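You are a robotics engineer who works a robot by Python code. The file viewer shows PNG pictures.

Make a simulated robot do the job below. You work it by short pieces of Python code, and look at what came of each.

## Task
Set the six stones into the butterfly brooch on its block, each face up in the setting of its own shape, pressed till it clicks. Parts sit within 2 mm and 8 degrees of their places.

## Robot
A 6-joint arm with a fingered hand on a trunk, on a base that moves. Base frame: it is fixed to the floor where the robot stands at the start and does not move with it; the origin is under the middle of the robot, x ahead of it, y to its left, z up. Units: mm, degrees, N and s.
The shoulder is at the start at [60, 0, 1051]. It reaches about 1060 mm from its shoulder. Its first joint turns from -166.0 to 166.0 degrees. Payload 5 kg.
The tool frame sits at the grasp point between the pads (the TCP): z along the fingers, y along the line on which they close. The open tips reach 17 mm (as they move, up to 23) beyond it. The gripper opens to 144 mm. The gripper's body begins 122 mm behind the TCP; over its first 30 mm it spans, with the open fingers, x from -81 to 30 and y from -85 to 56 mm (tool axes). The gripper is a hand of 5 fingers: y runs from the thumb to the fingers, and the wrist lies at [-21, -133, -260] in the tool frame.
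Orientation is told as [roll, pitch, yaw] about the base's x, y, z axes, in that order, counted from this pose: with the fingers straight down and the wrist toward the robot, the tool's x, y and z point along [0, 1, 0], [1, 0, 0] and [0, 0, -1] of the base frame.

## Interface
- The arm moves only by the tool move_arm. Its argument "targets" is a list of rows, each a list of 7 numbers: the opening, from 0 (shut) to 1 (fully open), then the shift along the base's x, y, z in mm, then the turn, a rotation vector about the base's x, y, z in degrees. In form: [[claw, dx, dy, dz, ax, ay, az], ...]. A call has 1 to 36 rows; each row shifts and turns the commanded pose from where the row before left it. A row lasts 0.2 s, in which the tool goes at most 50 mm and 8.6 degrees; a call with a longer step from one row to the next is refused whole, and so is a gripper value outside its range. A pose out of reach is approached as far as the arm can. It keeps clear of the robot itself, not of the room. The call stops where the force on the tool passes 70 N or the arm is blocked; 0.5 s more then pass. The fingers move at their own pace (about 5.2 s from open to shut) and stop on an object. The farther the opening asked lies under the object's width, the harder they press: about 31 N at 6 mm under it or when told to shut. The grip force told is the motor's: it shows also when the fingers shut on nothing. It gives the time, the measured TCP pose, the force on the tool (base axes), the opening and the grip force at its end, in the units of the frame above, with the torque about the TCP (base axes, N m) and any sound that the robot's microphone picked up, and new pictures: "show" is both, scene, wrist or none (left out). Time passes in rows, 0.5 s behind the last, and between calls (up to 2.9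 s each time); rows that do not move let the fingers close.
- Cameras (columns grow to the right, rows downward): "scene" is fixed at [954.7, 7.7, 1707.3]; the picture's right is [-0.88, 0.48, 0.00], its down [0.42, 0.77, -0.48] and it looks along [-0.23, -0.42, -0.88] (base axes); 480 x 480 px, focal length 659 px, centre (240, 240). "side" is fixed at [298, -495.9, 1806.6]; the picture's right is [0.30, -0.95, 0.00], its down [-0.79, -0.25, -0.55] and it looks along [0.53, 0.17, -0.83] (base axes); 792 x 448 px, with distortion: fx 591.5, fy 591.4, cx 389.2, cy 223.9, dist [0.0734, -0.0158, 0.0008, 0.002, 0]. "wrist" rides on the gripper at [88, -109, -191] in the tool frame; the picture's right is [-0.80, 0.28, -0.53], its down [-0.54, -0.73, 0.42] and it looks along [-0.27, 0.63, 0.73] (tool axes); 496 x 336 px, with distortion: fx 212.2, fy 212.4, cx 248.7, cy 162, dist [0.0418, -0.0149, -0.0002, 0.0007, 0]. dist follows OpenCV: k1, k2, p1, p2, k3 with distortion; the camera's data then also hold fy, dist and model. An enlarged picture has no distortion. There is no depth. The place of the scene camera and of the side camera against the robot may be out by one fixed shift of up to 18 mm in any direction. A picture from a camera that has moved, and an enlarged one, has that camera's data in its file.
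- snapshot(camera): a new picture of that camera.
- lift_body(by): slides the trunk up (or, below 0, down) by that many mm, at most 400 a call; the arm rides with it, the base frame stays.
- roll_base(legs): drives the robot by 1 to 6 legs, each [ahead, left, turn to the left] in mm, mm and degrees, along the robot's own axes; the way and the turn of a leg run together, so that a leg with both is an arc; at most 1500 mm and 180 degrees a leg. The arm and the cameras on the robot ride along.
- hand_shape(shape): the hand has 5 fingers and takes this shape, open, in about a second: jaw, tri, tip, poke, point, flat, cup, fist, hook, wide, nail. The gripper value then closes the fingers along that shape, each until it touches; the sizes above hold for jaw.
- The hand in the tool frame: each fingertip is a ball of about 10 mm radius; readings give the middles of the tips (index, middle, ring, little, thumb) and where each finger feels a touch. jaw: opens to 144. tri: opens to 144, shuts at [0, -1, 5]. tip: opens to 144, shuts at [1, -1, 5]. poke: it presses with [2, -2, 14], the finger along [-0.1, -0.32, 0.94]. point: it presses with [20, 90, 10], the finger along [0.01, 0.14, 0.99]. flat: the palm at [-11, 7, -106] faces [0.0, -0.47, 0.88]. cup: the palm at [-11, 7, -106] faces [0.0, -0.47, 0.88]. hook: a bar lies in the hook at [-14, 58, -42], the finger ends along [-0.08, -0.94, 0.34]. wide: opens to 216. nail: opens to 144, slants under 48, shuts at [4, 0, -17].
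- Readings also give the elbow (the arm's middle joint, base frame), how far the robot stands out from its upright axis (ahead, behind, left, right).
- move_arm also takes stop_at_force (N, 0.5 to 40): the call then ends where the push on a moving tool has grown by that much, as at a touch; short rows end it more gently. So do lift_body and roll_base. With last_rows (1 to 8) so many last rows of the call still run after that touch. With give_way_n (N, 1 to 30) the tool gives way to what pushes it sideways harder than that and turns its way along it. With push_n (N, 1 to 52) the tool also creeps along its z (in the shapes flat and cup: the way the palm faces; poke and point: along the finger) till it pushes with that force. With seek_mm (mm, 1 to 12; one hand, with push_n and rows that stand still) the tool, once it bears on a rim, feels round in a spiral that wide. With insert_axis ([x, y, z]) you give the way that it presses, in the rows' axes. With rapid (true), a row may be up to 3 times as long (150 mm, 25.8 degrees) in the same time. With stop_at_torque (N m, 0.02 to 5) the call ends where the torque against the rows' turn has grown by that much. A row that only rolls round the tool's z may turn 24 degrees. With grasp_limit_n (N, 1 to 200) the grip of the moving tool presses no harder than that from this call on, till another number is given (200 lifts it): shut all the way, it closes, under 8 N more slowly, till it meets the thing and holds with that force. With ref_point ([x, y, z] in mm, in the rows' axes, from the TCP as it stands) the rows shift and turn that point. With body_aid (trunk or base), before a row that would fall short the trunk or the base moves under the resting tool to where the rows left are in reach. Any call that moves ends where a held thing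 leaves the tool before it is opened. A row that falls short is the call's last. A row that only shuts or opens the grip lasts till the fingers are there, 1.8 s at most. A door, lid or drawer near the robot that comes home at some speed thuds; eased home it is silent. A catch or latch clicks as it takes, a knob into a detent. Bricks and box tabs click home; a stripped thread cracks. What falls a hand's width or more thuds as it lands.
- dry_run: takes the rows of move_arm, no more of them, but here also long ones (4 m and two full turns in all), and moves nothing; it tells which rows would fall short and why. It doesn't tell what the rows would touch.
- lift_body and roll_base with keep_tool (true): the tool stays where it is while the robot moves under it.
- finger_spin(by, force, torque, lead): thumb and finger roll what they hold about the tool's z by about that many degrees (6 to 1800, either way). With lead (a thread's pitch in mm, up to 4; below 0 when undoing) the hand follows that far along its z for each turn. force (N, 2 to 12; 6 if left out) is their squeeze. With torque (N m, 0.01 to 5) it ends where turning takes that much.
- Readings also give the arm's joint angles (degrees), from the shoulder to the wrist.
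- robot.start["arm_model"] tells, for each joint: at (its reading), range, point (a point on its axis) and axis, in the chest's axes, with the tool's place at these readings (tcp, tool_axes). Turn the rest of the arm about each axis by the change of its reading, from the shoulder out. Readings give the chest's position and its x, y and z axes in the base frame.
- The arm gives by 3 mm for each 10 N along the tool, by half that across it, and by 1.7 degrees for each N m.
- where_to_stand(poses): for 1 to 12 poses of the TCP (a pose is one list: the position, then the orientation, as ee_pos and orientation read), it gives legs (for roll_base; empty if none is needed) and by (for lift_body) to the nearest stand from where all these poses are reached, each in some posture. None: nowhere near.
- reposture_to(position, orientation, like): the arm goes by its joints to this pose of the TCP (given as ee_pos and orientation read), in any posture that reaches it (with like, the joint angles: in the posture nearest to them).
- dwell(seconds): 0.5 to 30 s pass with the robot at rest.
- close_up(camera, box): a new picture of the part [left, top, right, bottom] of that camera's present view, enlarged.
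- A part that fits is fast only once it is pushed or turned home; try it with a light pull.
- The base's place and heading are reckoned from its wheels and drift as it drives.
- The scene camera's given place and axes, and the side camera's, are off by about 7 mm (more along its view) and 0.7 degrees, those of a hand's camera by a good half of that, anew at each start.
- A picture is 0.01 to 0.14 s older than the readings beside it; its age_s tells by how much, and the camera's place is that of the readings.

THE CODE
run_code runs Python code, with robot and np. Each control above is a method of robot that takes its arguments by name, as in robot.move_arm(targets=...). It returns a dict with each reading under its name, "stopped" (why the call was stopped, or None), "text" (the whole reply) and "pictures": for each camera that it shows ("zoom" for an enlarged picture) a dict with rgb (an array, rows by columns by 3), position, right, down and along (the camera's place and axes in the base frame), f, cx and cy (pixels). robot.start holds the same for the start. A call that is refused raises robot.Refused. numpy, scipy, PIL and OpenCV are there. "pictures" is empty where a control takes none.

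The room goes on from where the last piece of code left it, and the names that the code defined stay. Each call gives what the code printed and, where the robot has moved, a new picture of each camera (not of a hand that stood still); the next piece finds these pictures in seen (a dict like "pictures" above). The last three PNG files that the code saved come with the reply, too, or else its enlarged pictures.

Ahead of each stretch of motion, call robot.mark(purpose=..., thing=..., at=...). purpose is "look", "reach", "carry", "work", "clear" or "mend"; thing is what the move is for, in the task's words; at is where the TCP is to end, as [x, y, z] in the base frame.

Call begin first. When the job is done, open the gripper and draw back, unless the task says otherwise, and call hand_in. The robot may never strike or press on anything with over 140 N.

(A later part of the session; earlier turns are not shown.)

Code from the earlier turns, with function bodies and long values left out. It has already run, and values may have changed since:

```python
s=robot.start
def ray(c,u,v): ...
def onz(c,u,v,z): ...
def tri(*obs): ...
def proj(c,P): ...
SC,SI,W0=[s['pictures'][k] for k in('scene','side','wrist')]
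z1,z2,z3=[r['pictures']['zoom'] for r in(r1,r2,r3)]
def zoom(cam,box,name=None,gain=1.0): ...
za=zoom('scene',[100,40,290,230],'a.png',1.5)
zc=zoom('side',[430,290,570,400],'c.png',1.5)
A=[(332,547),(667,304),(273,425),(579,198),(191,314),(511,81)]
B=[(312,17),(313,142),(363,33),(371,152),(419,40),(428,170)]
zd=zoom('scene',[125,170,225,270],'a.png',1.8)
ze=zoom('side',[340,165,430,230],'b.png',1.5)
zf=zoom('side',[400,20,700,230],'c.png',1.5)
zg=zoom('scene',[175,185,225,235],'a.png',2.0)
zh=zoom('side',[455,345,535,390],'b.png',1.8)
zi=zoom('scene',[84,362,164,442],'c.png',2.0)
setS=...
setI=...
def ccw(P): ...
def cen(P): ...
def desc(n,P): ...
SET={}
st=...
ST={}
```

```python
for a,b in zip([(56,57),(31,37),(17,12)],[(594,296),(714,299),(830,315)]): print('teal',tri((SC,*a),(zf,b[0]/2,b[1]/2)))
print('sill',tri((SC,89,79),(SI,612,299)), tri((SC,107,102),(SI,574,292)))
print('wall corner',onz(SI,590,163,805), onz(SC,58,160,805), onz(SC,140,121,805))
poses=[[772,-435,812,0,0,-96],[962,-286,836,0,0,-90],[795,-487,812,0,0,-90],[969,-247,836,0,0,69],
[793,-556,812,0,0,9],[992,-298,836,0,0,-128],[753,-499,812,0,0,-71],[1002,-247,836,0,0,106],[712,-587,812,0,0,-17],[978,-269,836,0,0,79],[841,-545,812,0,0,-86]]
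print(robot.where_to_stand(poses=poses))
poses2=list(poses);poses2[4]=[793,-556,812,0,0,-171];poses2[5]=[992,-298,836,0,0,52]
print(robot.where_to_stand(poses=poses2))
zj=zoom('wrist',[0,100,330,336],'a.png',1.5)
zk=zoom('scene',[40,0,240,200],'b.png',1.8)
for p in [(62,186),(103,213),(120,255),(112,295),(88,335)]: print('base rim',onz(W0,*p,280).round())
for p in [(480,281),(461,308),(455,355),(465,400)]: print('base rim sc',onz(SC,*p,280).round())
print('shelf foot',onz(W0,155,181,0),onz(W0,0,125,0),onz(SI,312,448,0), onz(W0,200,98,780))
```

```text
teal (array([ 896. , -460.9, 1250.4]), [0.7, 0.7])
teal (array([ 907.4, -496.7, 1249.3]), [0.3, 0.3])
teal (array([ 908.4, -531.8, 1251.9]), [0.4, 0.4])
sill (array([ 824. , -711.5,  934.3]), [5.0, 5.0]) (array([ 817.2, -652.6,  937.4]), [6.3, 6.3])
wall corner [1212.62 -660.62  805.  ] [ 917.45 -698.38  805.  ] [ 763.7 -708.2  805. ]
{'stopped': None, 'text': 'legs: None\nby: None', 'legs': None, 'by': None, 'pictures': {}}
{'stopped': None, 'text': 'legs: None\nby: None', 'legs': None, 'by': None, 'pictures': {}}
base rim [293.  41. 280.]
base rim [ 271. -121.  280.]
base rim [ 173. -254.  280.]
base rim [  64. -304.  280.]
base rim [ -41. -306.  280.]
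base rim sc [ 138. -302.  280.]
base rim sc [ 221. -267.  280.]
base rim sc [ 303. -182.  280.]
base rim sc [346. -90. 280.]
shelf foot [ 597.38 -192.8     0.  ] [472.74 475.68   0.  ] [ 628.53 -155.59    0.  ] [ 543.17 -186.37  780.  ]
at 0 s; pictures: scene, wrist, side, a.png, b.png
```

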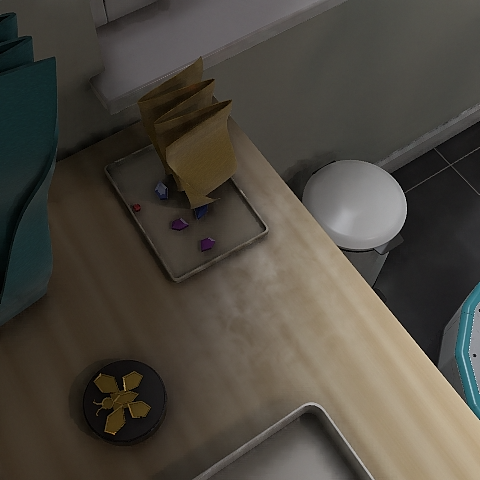

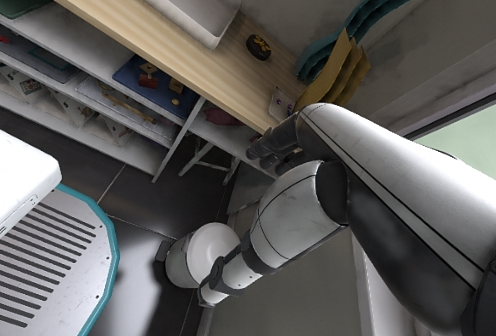

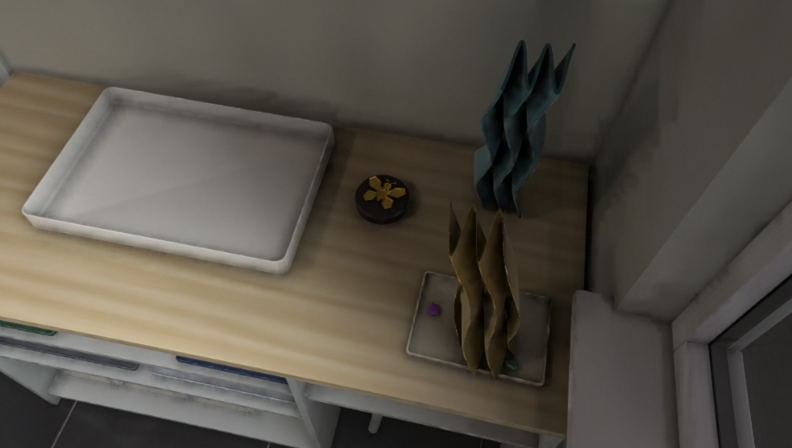

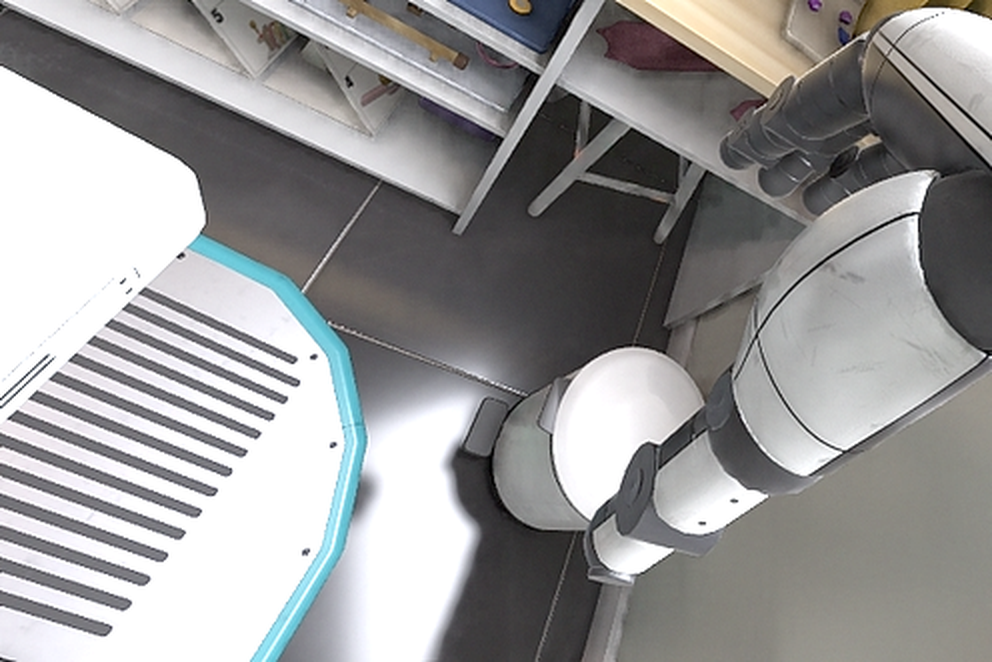

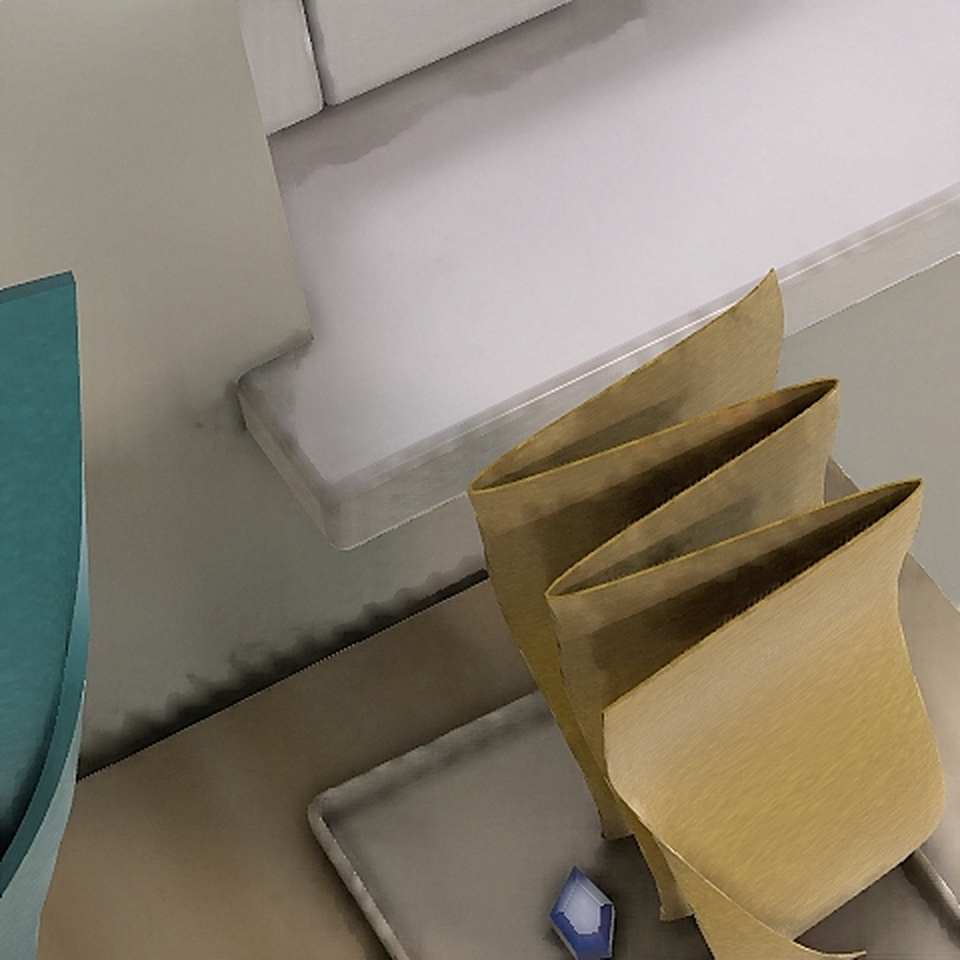

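```python
from scipy.spatial.transform import Rotation as Rot
from scipy.optimize import least_squares
AM=s['arm_model'];q0=np.array(AM['at']);PT=np.array(AM['point']);AX=np.array(AM['axis']);RNG=np.array(AM['range'])
R0=np.array([[0,1,0],[1,0,0],[0,0,-1.]]).T
def Rtool(o): return Rot.from_euler('xyz',o,degrees=True).as_matrix()@R0
J=[0,1,3,4,5,6]
def fk(q):
    R=np.eye(3);t=np.zeros(3);pts=[]
    for i in range(7):
        pts.append(R@PT[i]+t)
        if i==2: continue
        Ri=Rot.from_rotvec(AX[i]/np.linalg.norm(AX[i])*np.radians(q[i]-q0[i])).as_matrix()
        t=t+R@(PT[i]-Ri@PT[i]);R=R@Ri
    return R@np.array(AM['tcp'])+t,R@np.array(AM['tool_axes']).T,np.array(pts)
def ik(p,Rt,chest,qs,head=0):
    Rc=Rot.from_euler('z',head,degrees=True).as_matrix()
    p=Rc.T@(np.array(p)-chest);Rt=Rc.T@Rt
    def f(x):
        q=np.zeros(7);q[J]=x;a,R,_=fk(q)
        return np.r_[a-p,300*Rot.from_matrix(R@Rt.T).as_rotvec()]
    r=least_squares(f,np.clip(np.array(qs)[J],RNG[J,0]+.01,RNG[J,1]-.01),bounds=(RNG[J,0],RNG[J,1]),max_nfev=40)
    q=np.zeros(7);q[J]=r.x
    return q,np.linalg.norm(r.fun)
def track(wps,chest,q,n=6,head=0,verbose=True):
    for a,b in zip(wps[:-1],wps[1:]):
        worst=0
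        for t in np.linspace(0,1,n+1)[1:]:
            w=np.array(a)*(1-t)+np.array(b)*t
            q,e=ik(w[:3],Rtool([0,0,w[3]]),chest,q,head);worst=max(worst,e)
        if verbose: print(b,q.round(0),round(e,1),round(worst,1))
    return q
ch=np.array([235,-110,1050.5])
wp=[[405,-434,1039,0],[772,-435,900,0],[772,-435,812,-96],[962,-286,836,-90],[992,-298,836,-128],[980,-270,836,-60],[980,-270,836,0],[980,-270,836,50],[980,-270,836,79],[1002,-247,836,106],[980,-270,836,0],[793,-556,812,9],[712,-587,812,-17],[753,-499,812,-71],[841,-545,812,-86],[793,-556,812,-130],[793,-556,812,-171]]
q=track(wp,ch,q0)
for p in poses+poses2[4:6]: print(p,robot.where_to_stand(poses=[p])['text'].replace('\n',' '))
```

```text
[772, -435, 900, 0] [ 45.  17.   0. 111.  38.  40. -92.] 0.0 0.0
[772, -435, 812, -96] [ 22.  28.   0. 109. -68.  53. 100.] 0.0 0.0
[962, -286, 836, -90] [  4.  44.   0.  77. -63.  75.  86.] 0.0 0.0
[992, -298, 836, -128] [  5.  76.   0.  19. -80. 132.  72.] 0.0 0.0
[980, -270, 836, -60] [  5.  38.   0.  88. -61.  48.  76.] 0.0 0.0
[980, -270, 836, 0] [ 18.  35.   0.  93.  29.  22. -53.] 0.0 0.0
[980, -270, 836, 50] [  24.   49.    0.   69.   24.   69. -115.] 0.0 0.0
[980, -270, 836, 79] [  23.   64.    0.   41.    4.  102. -141.] 0.0 0.0
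[1002, -247, 836, 106] [  19.   80.    0.   12.  -17.  133. -170.] 29.5 29.5
[980, -270, 836, 0] [ 19.  83.   0.   2. -15.  93. -49.] 132.1 132.1
[793, -556, 812, 9] [ 53.  87.   0.   2.  -1. 108. -99.] 109.4 141.9
[712, -587, 812, -17] [ 59.  86.   0.   2.  -7. 105. -78.] 162.2 162.2
[753, -499, 812, -71] [ 34.  85.   0.   2. -59. 112.   1.] 206.9 210.4
[841, -545, 812, -86] [ 30.  86.   0.   2. -65. 106.  24.] 120.1 192.9
[793, -556, 812, -130] [ 30.  87.   0.   2. -87. 135.  45.] 78.0 114.5
[793, -556, 812, -171] [  33.   87.    0.    3. -101.  164.   57.] 15.2 66.6
[772, -435, 812, 0, 0, -96] legs: [[150.0, -75.0, 0.0]] by: 0.0
[962, -286, 836, 0, 0, -90] legs: [[225.0, 0.0, 0.0]] by: 0.0
[795, -487, 812, 0, 0, -90] legs: [[225.0, 0.0, 0.0]] by: 0.0
[969, -247, 836, 0, 0, 69] legs: None by: None
[793, -556, 812, 0, 0, 9] legs: [[150.0, -75.0, 0.0]] by: 0.0
[992, -298, 836, 0, 0, -128] legs: None by: None
[753, -499, 812, 0, 0, -71] legs: [[150.0, 0.0, 0.0]] by: 0.0
[1002, -247, 836, 0, 0, 106] legs: None by: None
[712, -587, 812, 0, 0, -17] legs: [[150.0, -75.0, 0.0]] by: 0.0
[978, -269, 836, 0, 0, 79] legs: None by: None
[841, -545, 812, 0, 0, -86] legs: [[225.0, 0.0, 0.0]] by: 0.0
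[793, -556, 812, 0, 0, -171] legs: None by: None
[992, -298, 836, 0, 0, 52] legs: None by: None
at 0 s; pictures: scene, wrist, side
```

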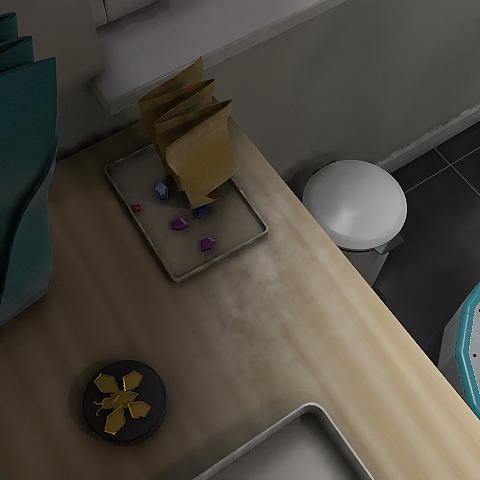

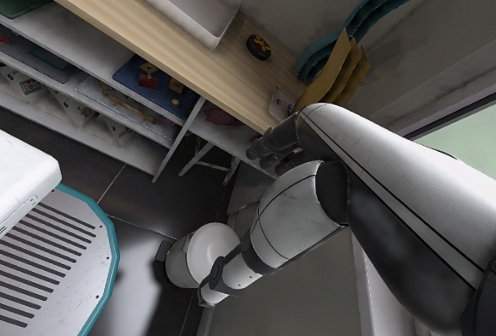

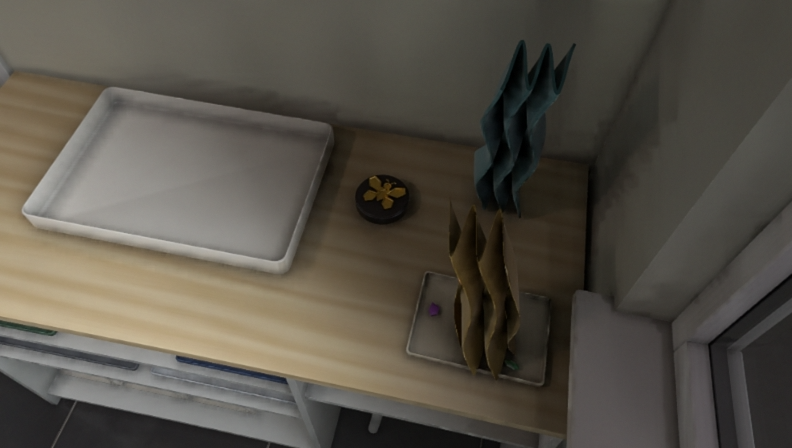

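```python
zl=zoom('scene',[290,140,440,290],'a.png',2.5)
for a in [(480,400),(508,400),(463,450),(490,457)]: print('pedal',onz(zj,a[0]/2,a[1]/2,25).round())
for a in [(403,240),(380,254),(399,234)]: print('pedal sc',onz(SC,*a,25).round())
for a in [(553,440),(570,385),(570,500)]: print('lid',onz(zj,a[0]/2,a[1]/2,320).round())
for a in [(407,205),(385,243),(355,250)]: print('lid sc',onz(SC,*a,320).round())
for a in [(457,233),(0,22)]: print('foot',onz(zj,a[0]/2,a[1]/2,0).round())
print(tri((zj,229,116),(SI,310,446)), tri((zj,603/2,3/2),(SI,292,380)))
print('edge',onz(zj,622/2,0,805),onz(zj,775/2,105/2,805),onz(W0,75,0,805))
```

```text
pedal [ 324. -389.   25.]
pedal [ 344. -433.   25.]
pedal [ 242. -405.   25.]
pedal [ 250. -452.   25.]
pedal sc [ 107. -567.   25.]
pedal sc [ 191. -561.   25.]
pedal sc [ 106. -589.   25.]
lid [ 255. -467.  320.]
lid [ 331. -455.  320.]
lid [ 197. -524.  320.]
lid sc [ 190. -542.  320.]
lid sc [ 298. -480.  320.]
lid sc [ 371. -498.  320.]
foot [ 584. -188.    0.]
foot [516. 568.   0.]
(array([ 624. , -163.9,  -44.2]), [28.3, 28.3]) (array([ 598.2, -204.7,  724.8]), [7.2, 7.2])
edge [ 535.92 -216.27  805.  ] [ 545.82 -409.4   805.  ] [533.31 153.05 805.  ]
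at 0 s; pictures: a.png
```

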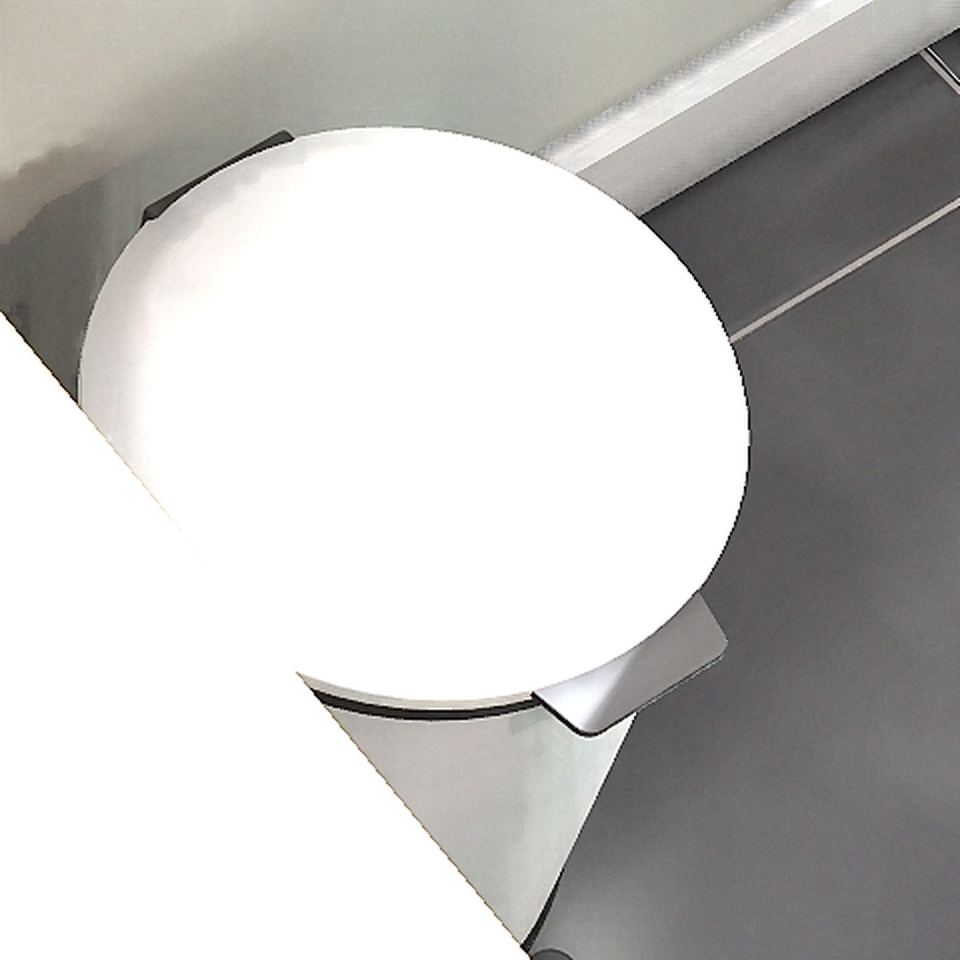

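```python
robot.mark(purpose='reach',thing='stones in the tray',at=[406,-374,1039])
r=robot.hand_shape(shape='nail');print(r['text'])
r=robot.roll_base(legs=[[236,-48,0]]);print(r['text'])
zm=zoom('wrist',[160,240,280,336],'a.png',1.3)
zn=zoom('wrist',[220,110,320,190],'b.png',1.8)
```

```text
clock: 0.9
ee_pos: [170.5, -323.9, 1039.5]
orientation: [0.0, -0.1, -0.1]
wrist_force: [0.6, 0.2, 0.0]
moment: [0.01, -0.03, -0.04]
gripper_width: 139.9
gripper_force: 0.1
shape: nail
fingertips: [[0.7, 76.3, 5.3], [-13.2, -4.5, -60.0], [-36.4, -11.0, -75.4], [-52.7, -13.2, -81.6], [0.2, -83.5, 2.4]]
joint angles: [93.6, -15.1, 0.0, 125.1, 11.3, 90.9, -132.0]
elbow: [62.7, 53.3, 1404.0]
trunk travel left (down, up): [-460.0, 130.0]
robot x, y, heading: [-1.4, -2.2, -0.1]
stands out: [319.0, 319.0, 319.0, 412.0]
chest position: [-0.7, -0.3, 1050.5]
chest axes: [[1.0, 0.0, 0.0003], [0.0, 1.0, 0.0003], [-0.0003, -0.0003, 1.0]]
clock: 2.8
ee_pos: [409.5, -369.7, 1038.5]
orientation: [0.0, -0.1, 0.2]
wrist_force: [-0.5, 0.3, -0.3]
moment: [-0.01, -0.03, -0.01]
gripper_width: 139.9
gripper_force: 0.1
shape: nail
fingertips: [[0.7, 76.3, 5.3], [-13.6, -5.7, -67.7], [-35.2, -9.5, -77.7], [-50.6, -12.5, -88.2], [0.2, -83.5, 2.4]]
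joint angles: [93.6, -15.1, 0.0, 125.0, 11.2, 90.9, -132.0]
elbow: [303.4, 7.9, 1401.7]
trunk travel left (down, up): [-460.0, 130.0]
robot x, y, heading: [242.2, -47.7, 0.2]
stands out: [319.0, 319.0, 319.0, 412.0]
chest position: [235.6, -46.6, 1049.5]
chest axes: [[1.0, 0.0033, 0.0006], [-0.0033, 1.0, 0.0002], [-0.0006, -0.0002, 1.0]]
at 3 s; pictures: scene, wrist, side, a.png, b.png
```

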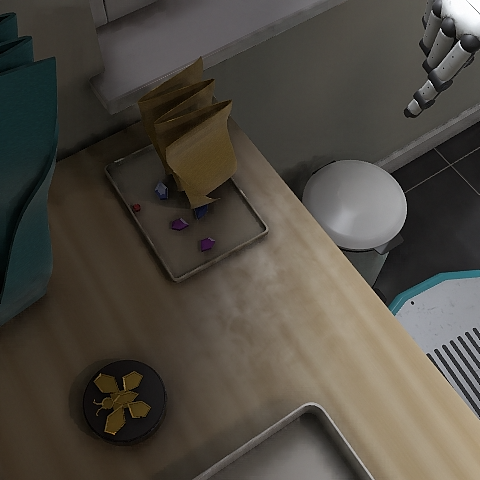

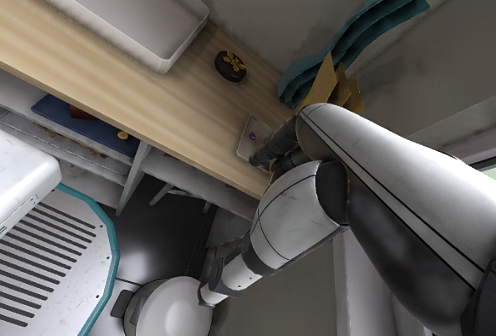

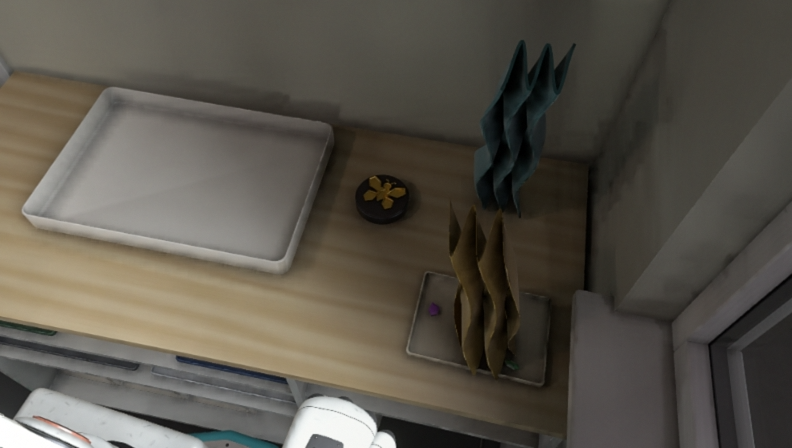

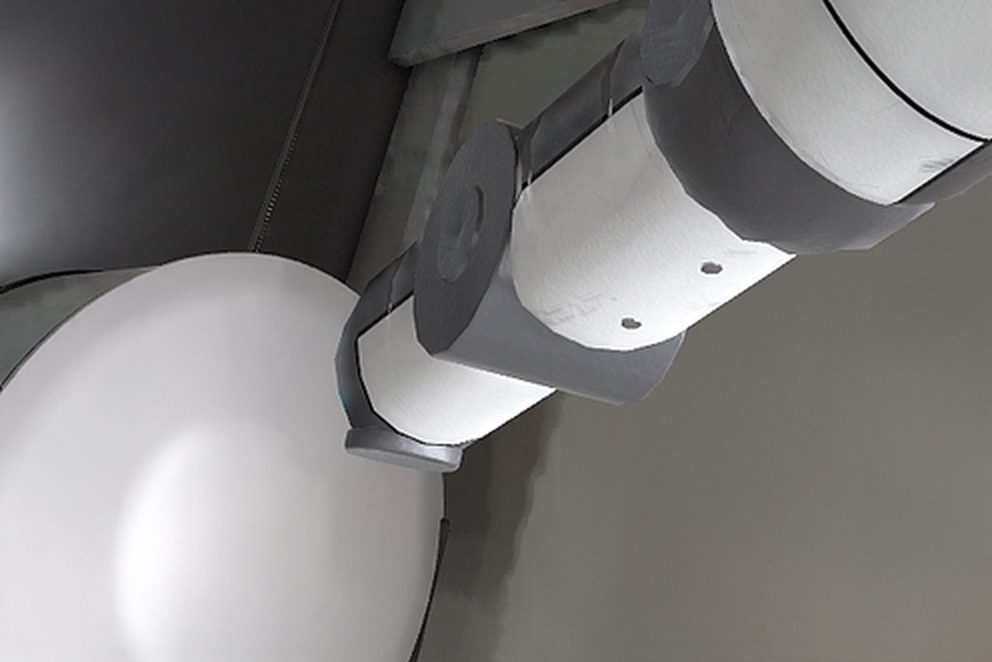

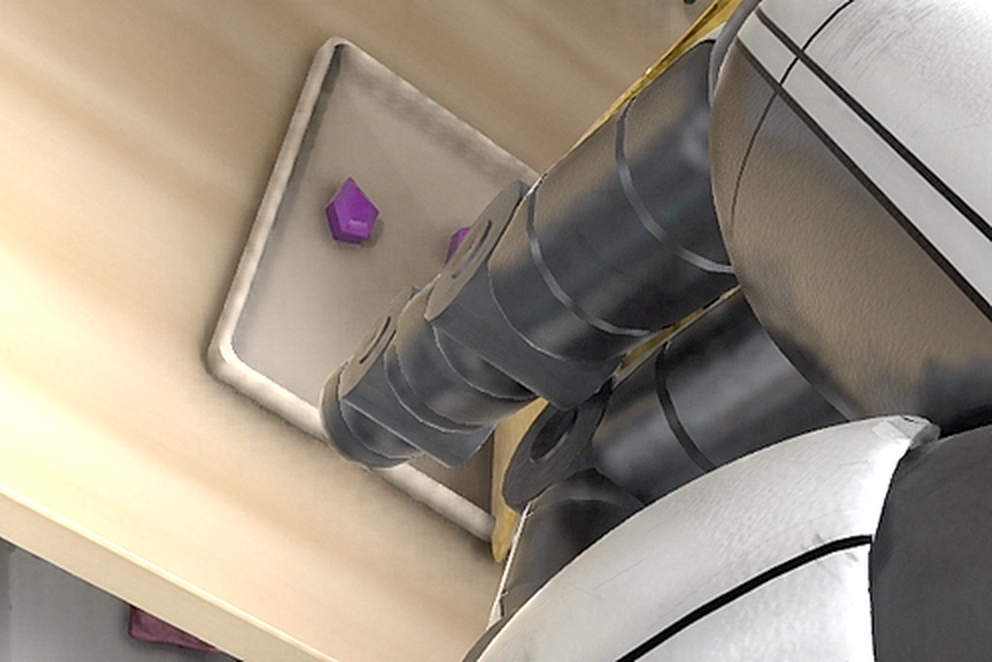

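```python
from scipy.spatial.transform import Slerp
from scipy.interpolate import CubicSpline, PchipInterpolator
last=r;claw=1.0
def RT(yaw,ty=0,tx=0):
    # ty>0: wrist leans toward tool +x ; tx>0: wrist leans toward tool +y
    return Rtool([0,0,yaw])@Rot.from_euler('y',-ty,degrees=True).as_matrix()@Rot.from_euler('x',tx,degrees=True).as_matrix()
def cur(): return np.array(last['ee_pos'],float),Rtool(last['orientation'])
def brief(r):
    print({k:r.get(k) for k in('stopped','ee_pos','orientation','wrist_force','gripper_width','gripper_force','joint angles')},'tips',r['fingertips'][0],r['fingertips'][4])
    known=('clock','ee_pos','orientation','wrist_force','moment','gripper_','shape','fingertips','joint','elbow','trunk','robot x','stands','chest')
    for l in r['text'].split('\n'):
        if not l.startswith(known): print('   >',l)
def mv(rows,quiet=False,**kw):
    global last,claw
    rows=[[float(x) for x in w] for w in rows]
    last=robot.move_arm(targets=rows,**kw);claw=rows[-1][0]
    if not quiet: brief(last)
    return last
def plan(wps,c=None,step=42,astep=7.5,start=None,nmin=2,ease=True):
    p,R=start or cur();c=claw if c is None else c
    Ps=[p]+[np.array(w[0],float) for w in wps];Rs=[R]
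    for w in wps: Rs.append(Rs[-1] if w[1] is None else w[1])
    RR=Rot.from_matrix(Rs)
    L=[max(np.linalg.norm(Ps[i+1]-Ps[i])/step,np.degrees((RR[i+1]*RR[i].inv()).magnitude())/astep,0.3) for i in range(len(wps))]
    T=np.r_[0,np.cumsum(L)];fp=PchipInterpolator(T,Ps);fr=Slerp(T,RR)
    n=max(nmin,int(np.ceil(T[-1])))
    while True:
        w=np.ones(n)
        if ease and n>=4: w[0]=.5;w[-1]=.3;w[-2]=.65
        t=np.clip(np.r_[0,np.cumsum(w)]/w.sum()*T[-1],0,T[-1])
        P=fp(t);Q=fr(t)
        rows=[[c,*(P[i+1]-P[i]),*np.degrees((Q[i+1]*Q[i].inv()).as_rotvec())] for i in range(n)]
        a=np.array(rows)
        if np.linalg.norm(a[:,1:4],axis=1).max()<=min(49.5,step*1.15) and np.linalg.norm(a[:,4:],axis=1).max()<=8.5: return [[float(x) for x in w] for w in rows]
        n+=1
def go(wps,c=None,step=42,astep=7.5,nmin=2,**kw):
    rows=plan(wps,c,step,astep,nmin=nmin)
    for i in range(0,len(rows),36):
        r=mv(rows[i:i+36],**kw)
        if r['stopped']: break
    return r
rows=plan([([590,-490,900],RT(-17))],c=21/144,step=13)
print(len(rows),robot.dry_run(targets=rows)['text'])
robot.mark(purpose='reach',thing='green stone',at=[590,-490,900])
mv(rows)
wp=robot.snapshot(camera='wrist')['pictures']['wrist']
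u,v=proj(wp,np.array(last['ee_pos'])+[0,0,10])[0];print(u,v)
zm=zoom('wrist',[u-42,v-28,u+42,v+28],'a.png',1.5)
u,v=proj(SC,np.array(last['ee_pos'])+[0,0,10])[0];print(u,v)
zn=zoom('scene',[u-40,v-40,u+40,v+40],'b.png',1.5)
```

```text
20 every row is in reach
fingertips at the last pose, as now bent (base frame): [[664.0, -510.0, 894.0], [583.0, -500.0, 967.0], [571.0, -520.0, 978.0], [565.0, -534.0, 988.0], [511.0, -465.0, 898.0]]
{'stopped': None, 'ee_pos': [590.8, -490.0, 899.9], 'orientation': [0.0, 0.1, -16.7], 'wrist_force': [0.5, 0.8, 0.9], 'gripper_width': 20.1, 'gripper_force': 0.1, 'joint angles': [69.6, 11.7, 0.0, 117.4, 39.3, 44.3, -101.8]} tips [3.6, 21.1, -15.9] [3.6, -21.9, -18.7]
252.349378832874 206.19062505776898
295.48545019504667 134.6782645275121
at 8 s; pictures: scene, wrist, side, a.png, b.png
```

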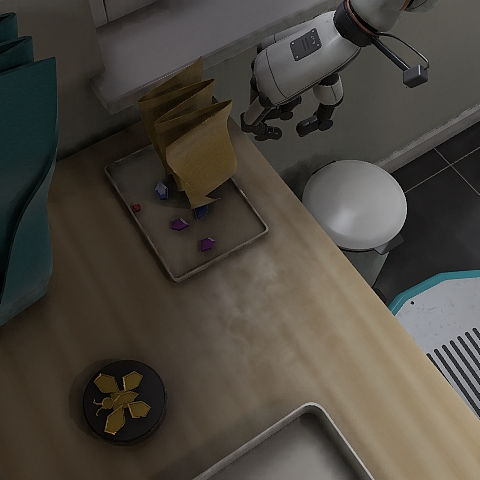

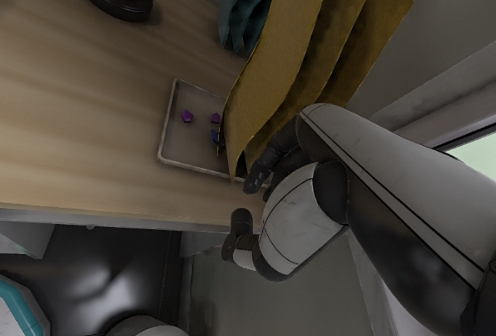

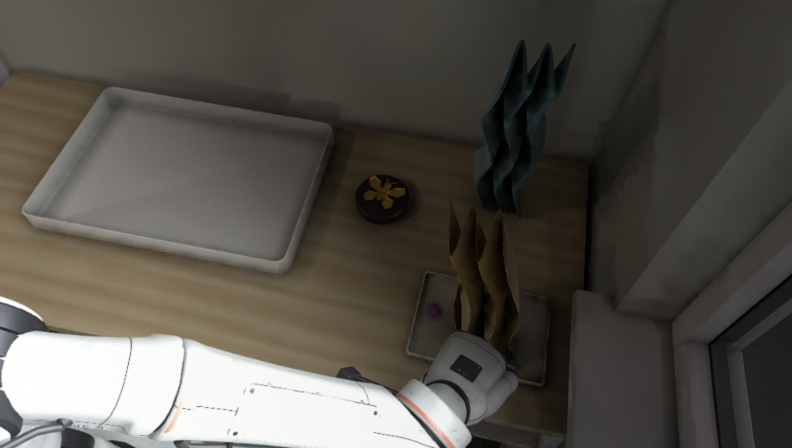

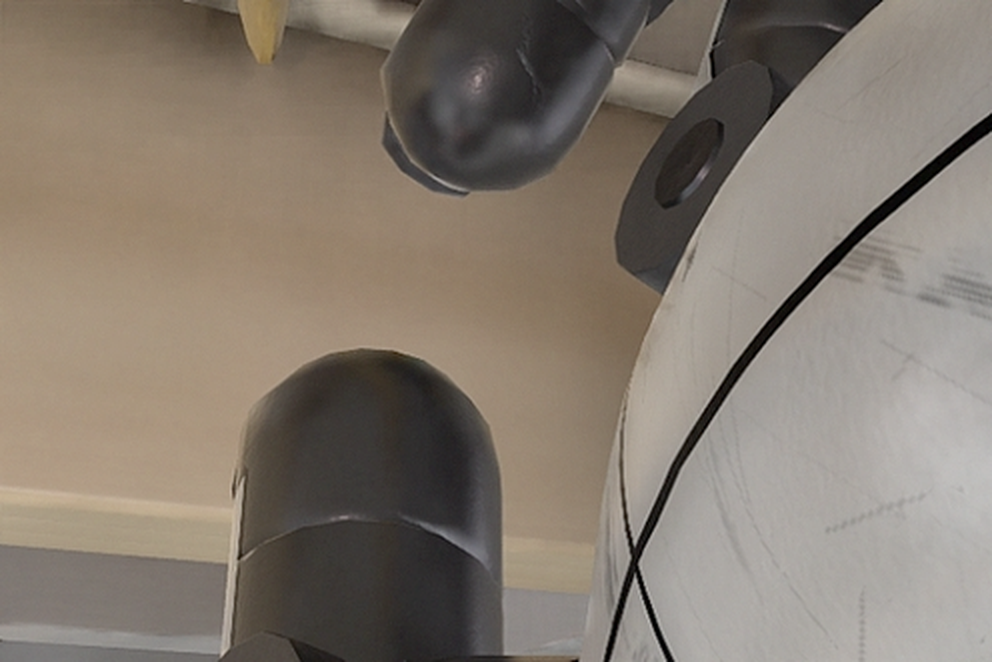

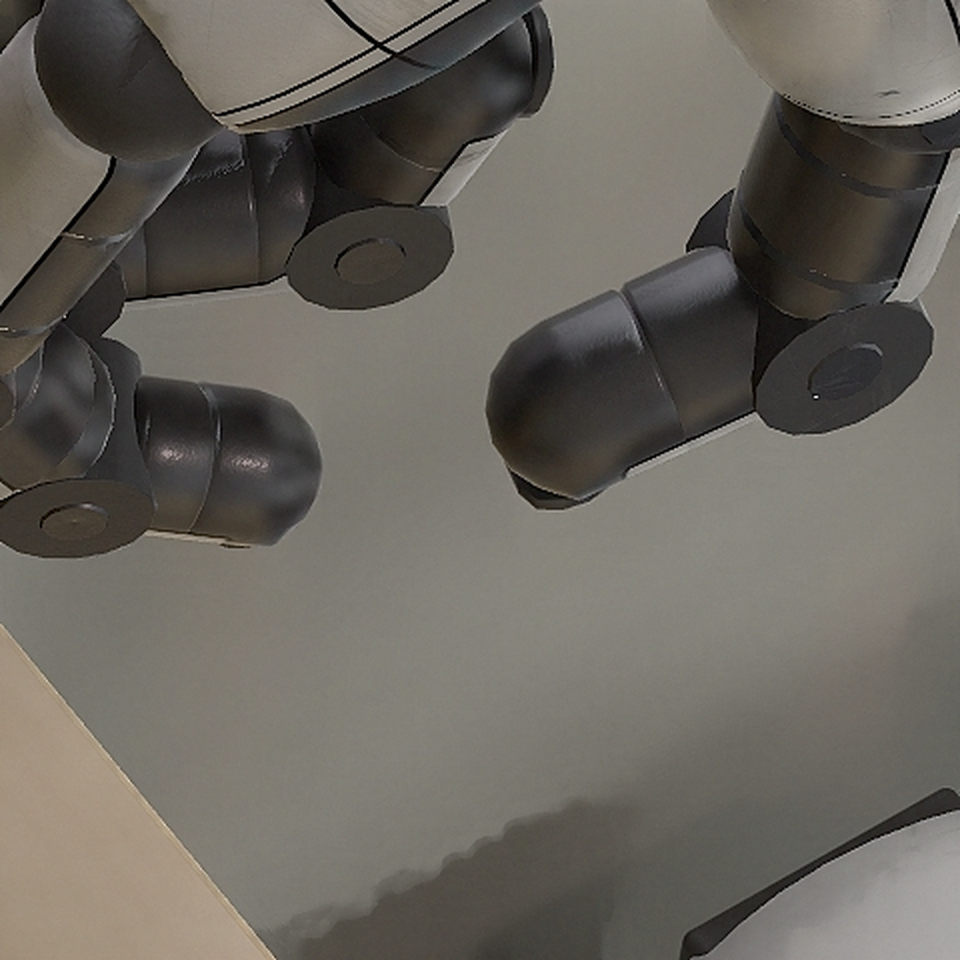

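```python
def tips(r=None):
    r=r or last
    return np.array(r['ee_pos'])+np.array(r['fingertips'])@Rtool(r['orientation']).T
T=tips();print(T[[0,4]])
print('scene pred',proj(zn,T[[0,4]])*2,'seen (245,468),(575,408)')
print('wrist pred',proj(zm,T[[0,4]])*2,'seen (490,88),(372,478)')
print(onz(zn,245/2,468/2,T[0,2])-T[0],onz(zn,575/2,408/2,T[4,2])-T[4])
print(onz(zm,490/2,88/2,T[0,2])-T[0],onz(zm,372/2,478/2,T[4,2])-T[4])
def height(c,top,bot,z=808):
    b=onz(c,bot[0]/2,bot[1]/2,z);e=(proj(c,b+[0,0,1])-proj(c,b))[0]*2
    return (np.array(top)-bot)@e/(e@e)
print(height(zg,(261,759),(264,794)),height(zg,(90,850),(95,882)),height(zg,(428,648),(432,680)),height(zh,(1173,469),(1166,492)),height(zh,(1036,384),(1025,406)),height(zd,(112,388),(115,404)))
print('setting wall',height(ze,(783,605),(784,620),833),height(ze,(962,451),(961,467),833),height(ze,(519,490),(521,505),833))
print('block',height(ze,(760,725),(763,818),805))
# crown: table polygon centre against girdle centre
for zt in(816,817,818):
    print(zt,cen(ccw([onz(zd,a/2,b/2,zt) for a,b in [(574,512),(532,474),(479,493),(472,531),(521,540)]])),cen(ST['p1']), np.mean([onz(zh,a/2,b/2,zt) for a,b in [(1055,318),(1115,317),(1203,371),(1225,422),(1168,422),(1077,369)]],0),cen(ST['g']))
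W1=wp
zo=zoom('wrist',[150,60,330,190],'a.png',2.0)
print(tri((W1,187,117),(z1,282,297)),tri((W1,187,117),(z3,277,254)))
```

```text
[[ 612.07 -492.62  915.76]
 [ 570.89 -480.27  918.64]]
scene pred [[325.18 501.18]
 [662.67 430.65]] seen (245,468),(575,408)
wrist pred [[563.09  99.42]
 [446.23 512.24]] seen (490,88),(372,478)
[ 6.23 -9.26  0.  ] [ 7.8  -8.28  0.  ]
[-1.16  7.98  0.  ] [1.39 7.07 0.  ]
5.743667926982896 5.328477734793348 5.238547938733324 5.311438796275133 5.515233779112484 5.049827383543964
setting wall 3.818331196123164 4.016054019714769 3.7913507733769265
block 24.83196736402869
816 [ 795.1  -487.63] [ 795.05 -487.19] [ 712.89 -587.75  816.  ] [ 712.58 -587.49]
817 [ 795.28 -487.07] [ 795.05 -487.19] [ 712.47 -587.66  817.  ] [ 712.58 -587.49]
818 [ 795.46 -486.52] [ 795.05 -487.19] [ 712.05 -587.57  818.  ] [ 712.58 -587.49]
(array([ 768.1, -429.4,  803.7]), [9.9, 9.9]) (array([ 796.9, -427.1,  762.8]), [0.8, 0.8])
at 8 s; pictures: a.png
```

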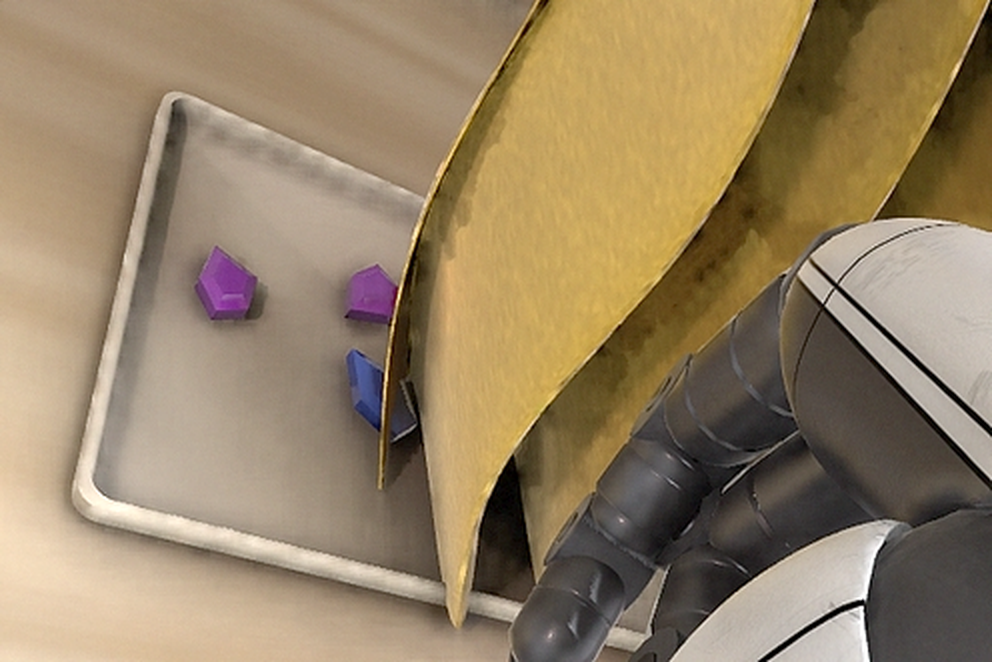

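```python
LOG=[]
def snap(tag):
    w=robot.snapshot(camera='wrist')['pictures']['wrist'];LOG.append((tag,last,w));return w
LOG.append(('pose1',last,W1));r_pose1=last;zm1,zn1,zo1=zm,zn,zo
def zat(cam,P,name=None,gain=1.6,k=6):
    c={'scene':SC,'side':SI}.get(cam) or robot.snapshot(camera='wrist')['pictures']['wrist']
    h,w=c['rgb'].shape[:2];u,v=proj(c,P)[0];a,b=w/k/2,h/k/2
    u=np.clip(u,a,w-a);v=np.clip(v,b,h-b)
    return zoom(cam,[float(u-a),float(v-b),float(u+a),float(v+b)],name,gain)
wps=[([640,-395,895],RT(-52)),([765,-345,880],RT(-96))]
print(robot.dry_run(targets=plan(wps))['text'])
robot.mark(purpose='reach',thing='purple stone (right lower wing)',at=[765,-345,880])
go(wps)
last=robot.hand_shape(shape='tip');claw=1.0;brief(last)
W2=snap('pose2');r_pose2=last
zp=zat('wrist',[780,-470,814],'a.png',k=3)
zq=zat('side',tips()[0],'b.png',1.3)
zq2=zat('side',tips()[4],'c.png',1.3)
```

```text
every row is in reach
fingertips at the last pose, as now bent (base frame): [[767.0, -365.0, 896.0], [753.0, -338.0, 947.0], [731.0, -331.0, 958.0], [715.0, -327.0, 967.0], [770.0, -323.0, 898.0]]
{'stopped': None, 'ee_pos': [764.9, -344.3, 879.1], 'orientation': [-0.1, 0.0, -96.3], 'wrist_force': [-0.1, -0.4, 0.6], 'gripper_width': 20.1, 'gripper_force': 0.1, 'joint angles': [19.6, 18.5, 0.0, 111.5, -64.5, 60.6, 92.0]} tips [3.6, 21.1, -15.9] [3.6, -21.9, -18.7]
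{'stopped': None, 'ee_pos': [764.9, -344.0, 879.3], 'orientation': [-0.1, 0.0, -96.3], 'wrist_force': [-0.5, -0.5, -0.2], 'gripper_width': 128.0, 'gripper_force': 0.0, 'joint angles': [19.6, 18.5, 0.0, 111.6, -64.6, 60.6, 92.1]} tips [-0.1, 77.3, 4.4] [0.2, -80.1, 3.2]
at 14 s; pictures: scene, wrist, side, a.png, b.png, c.png
```

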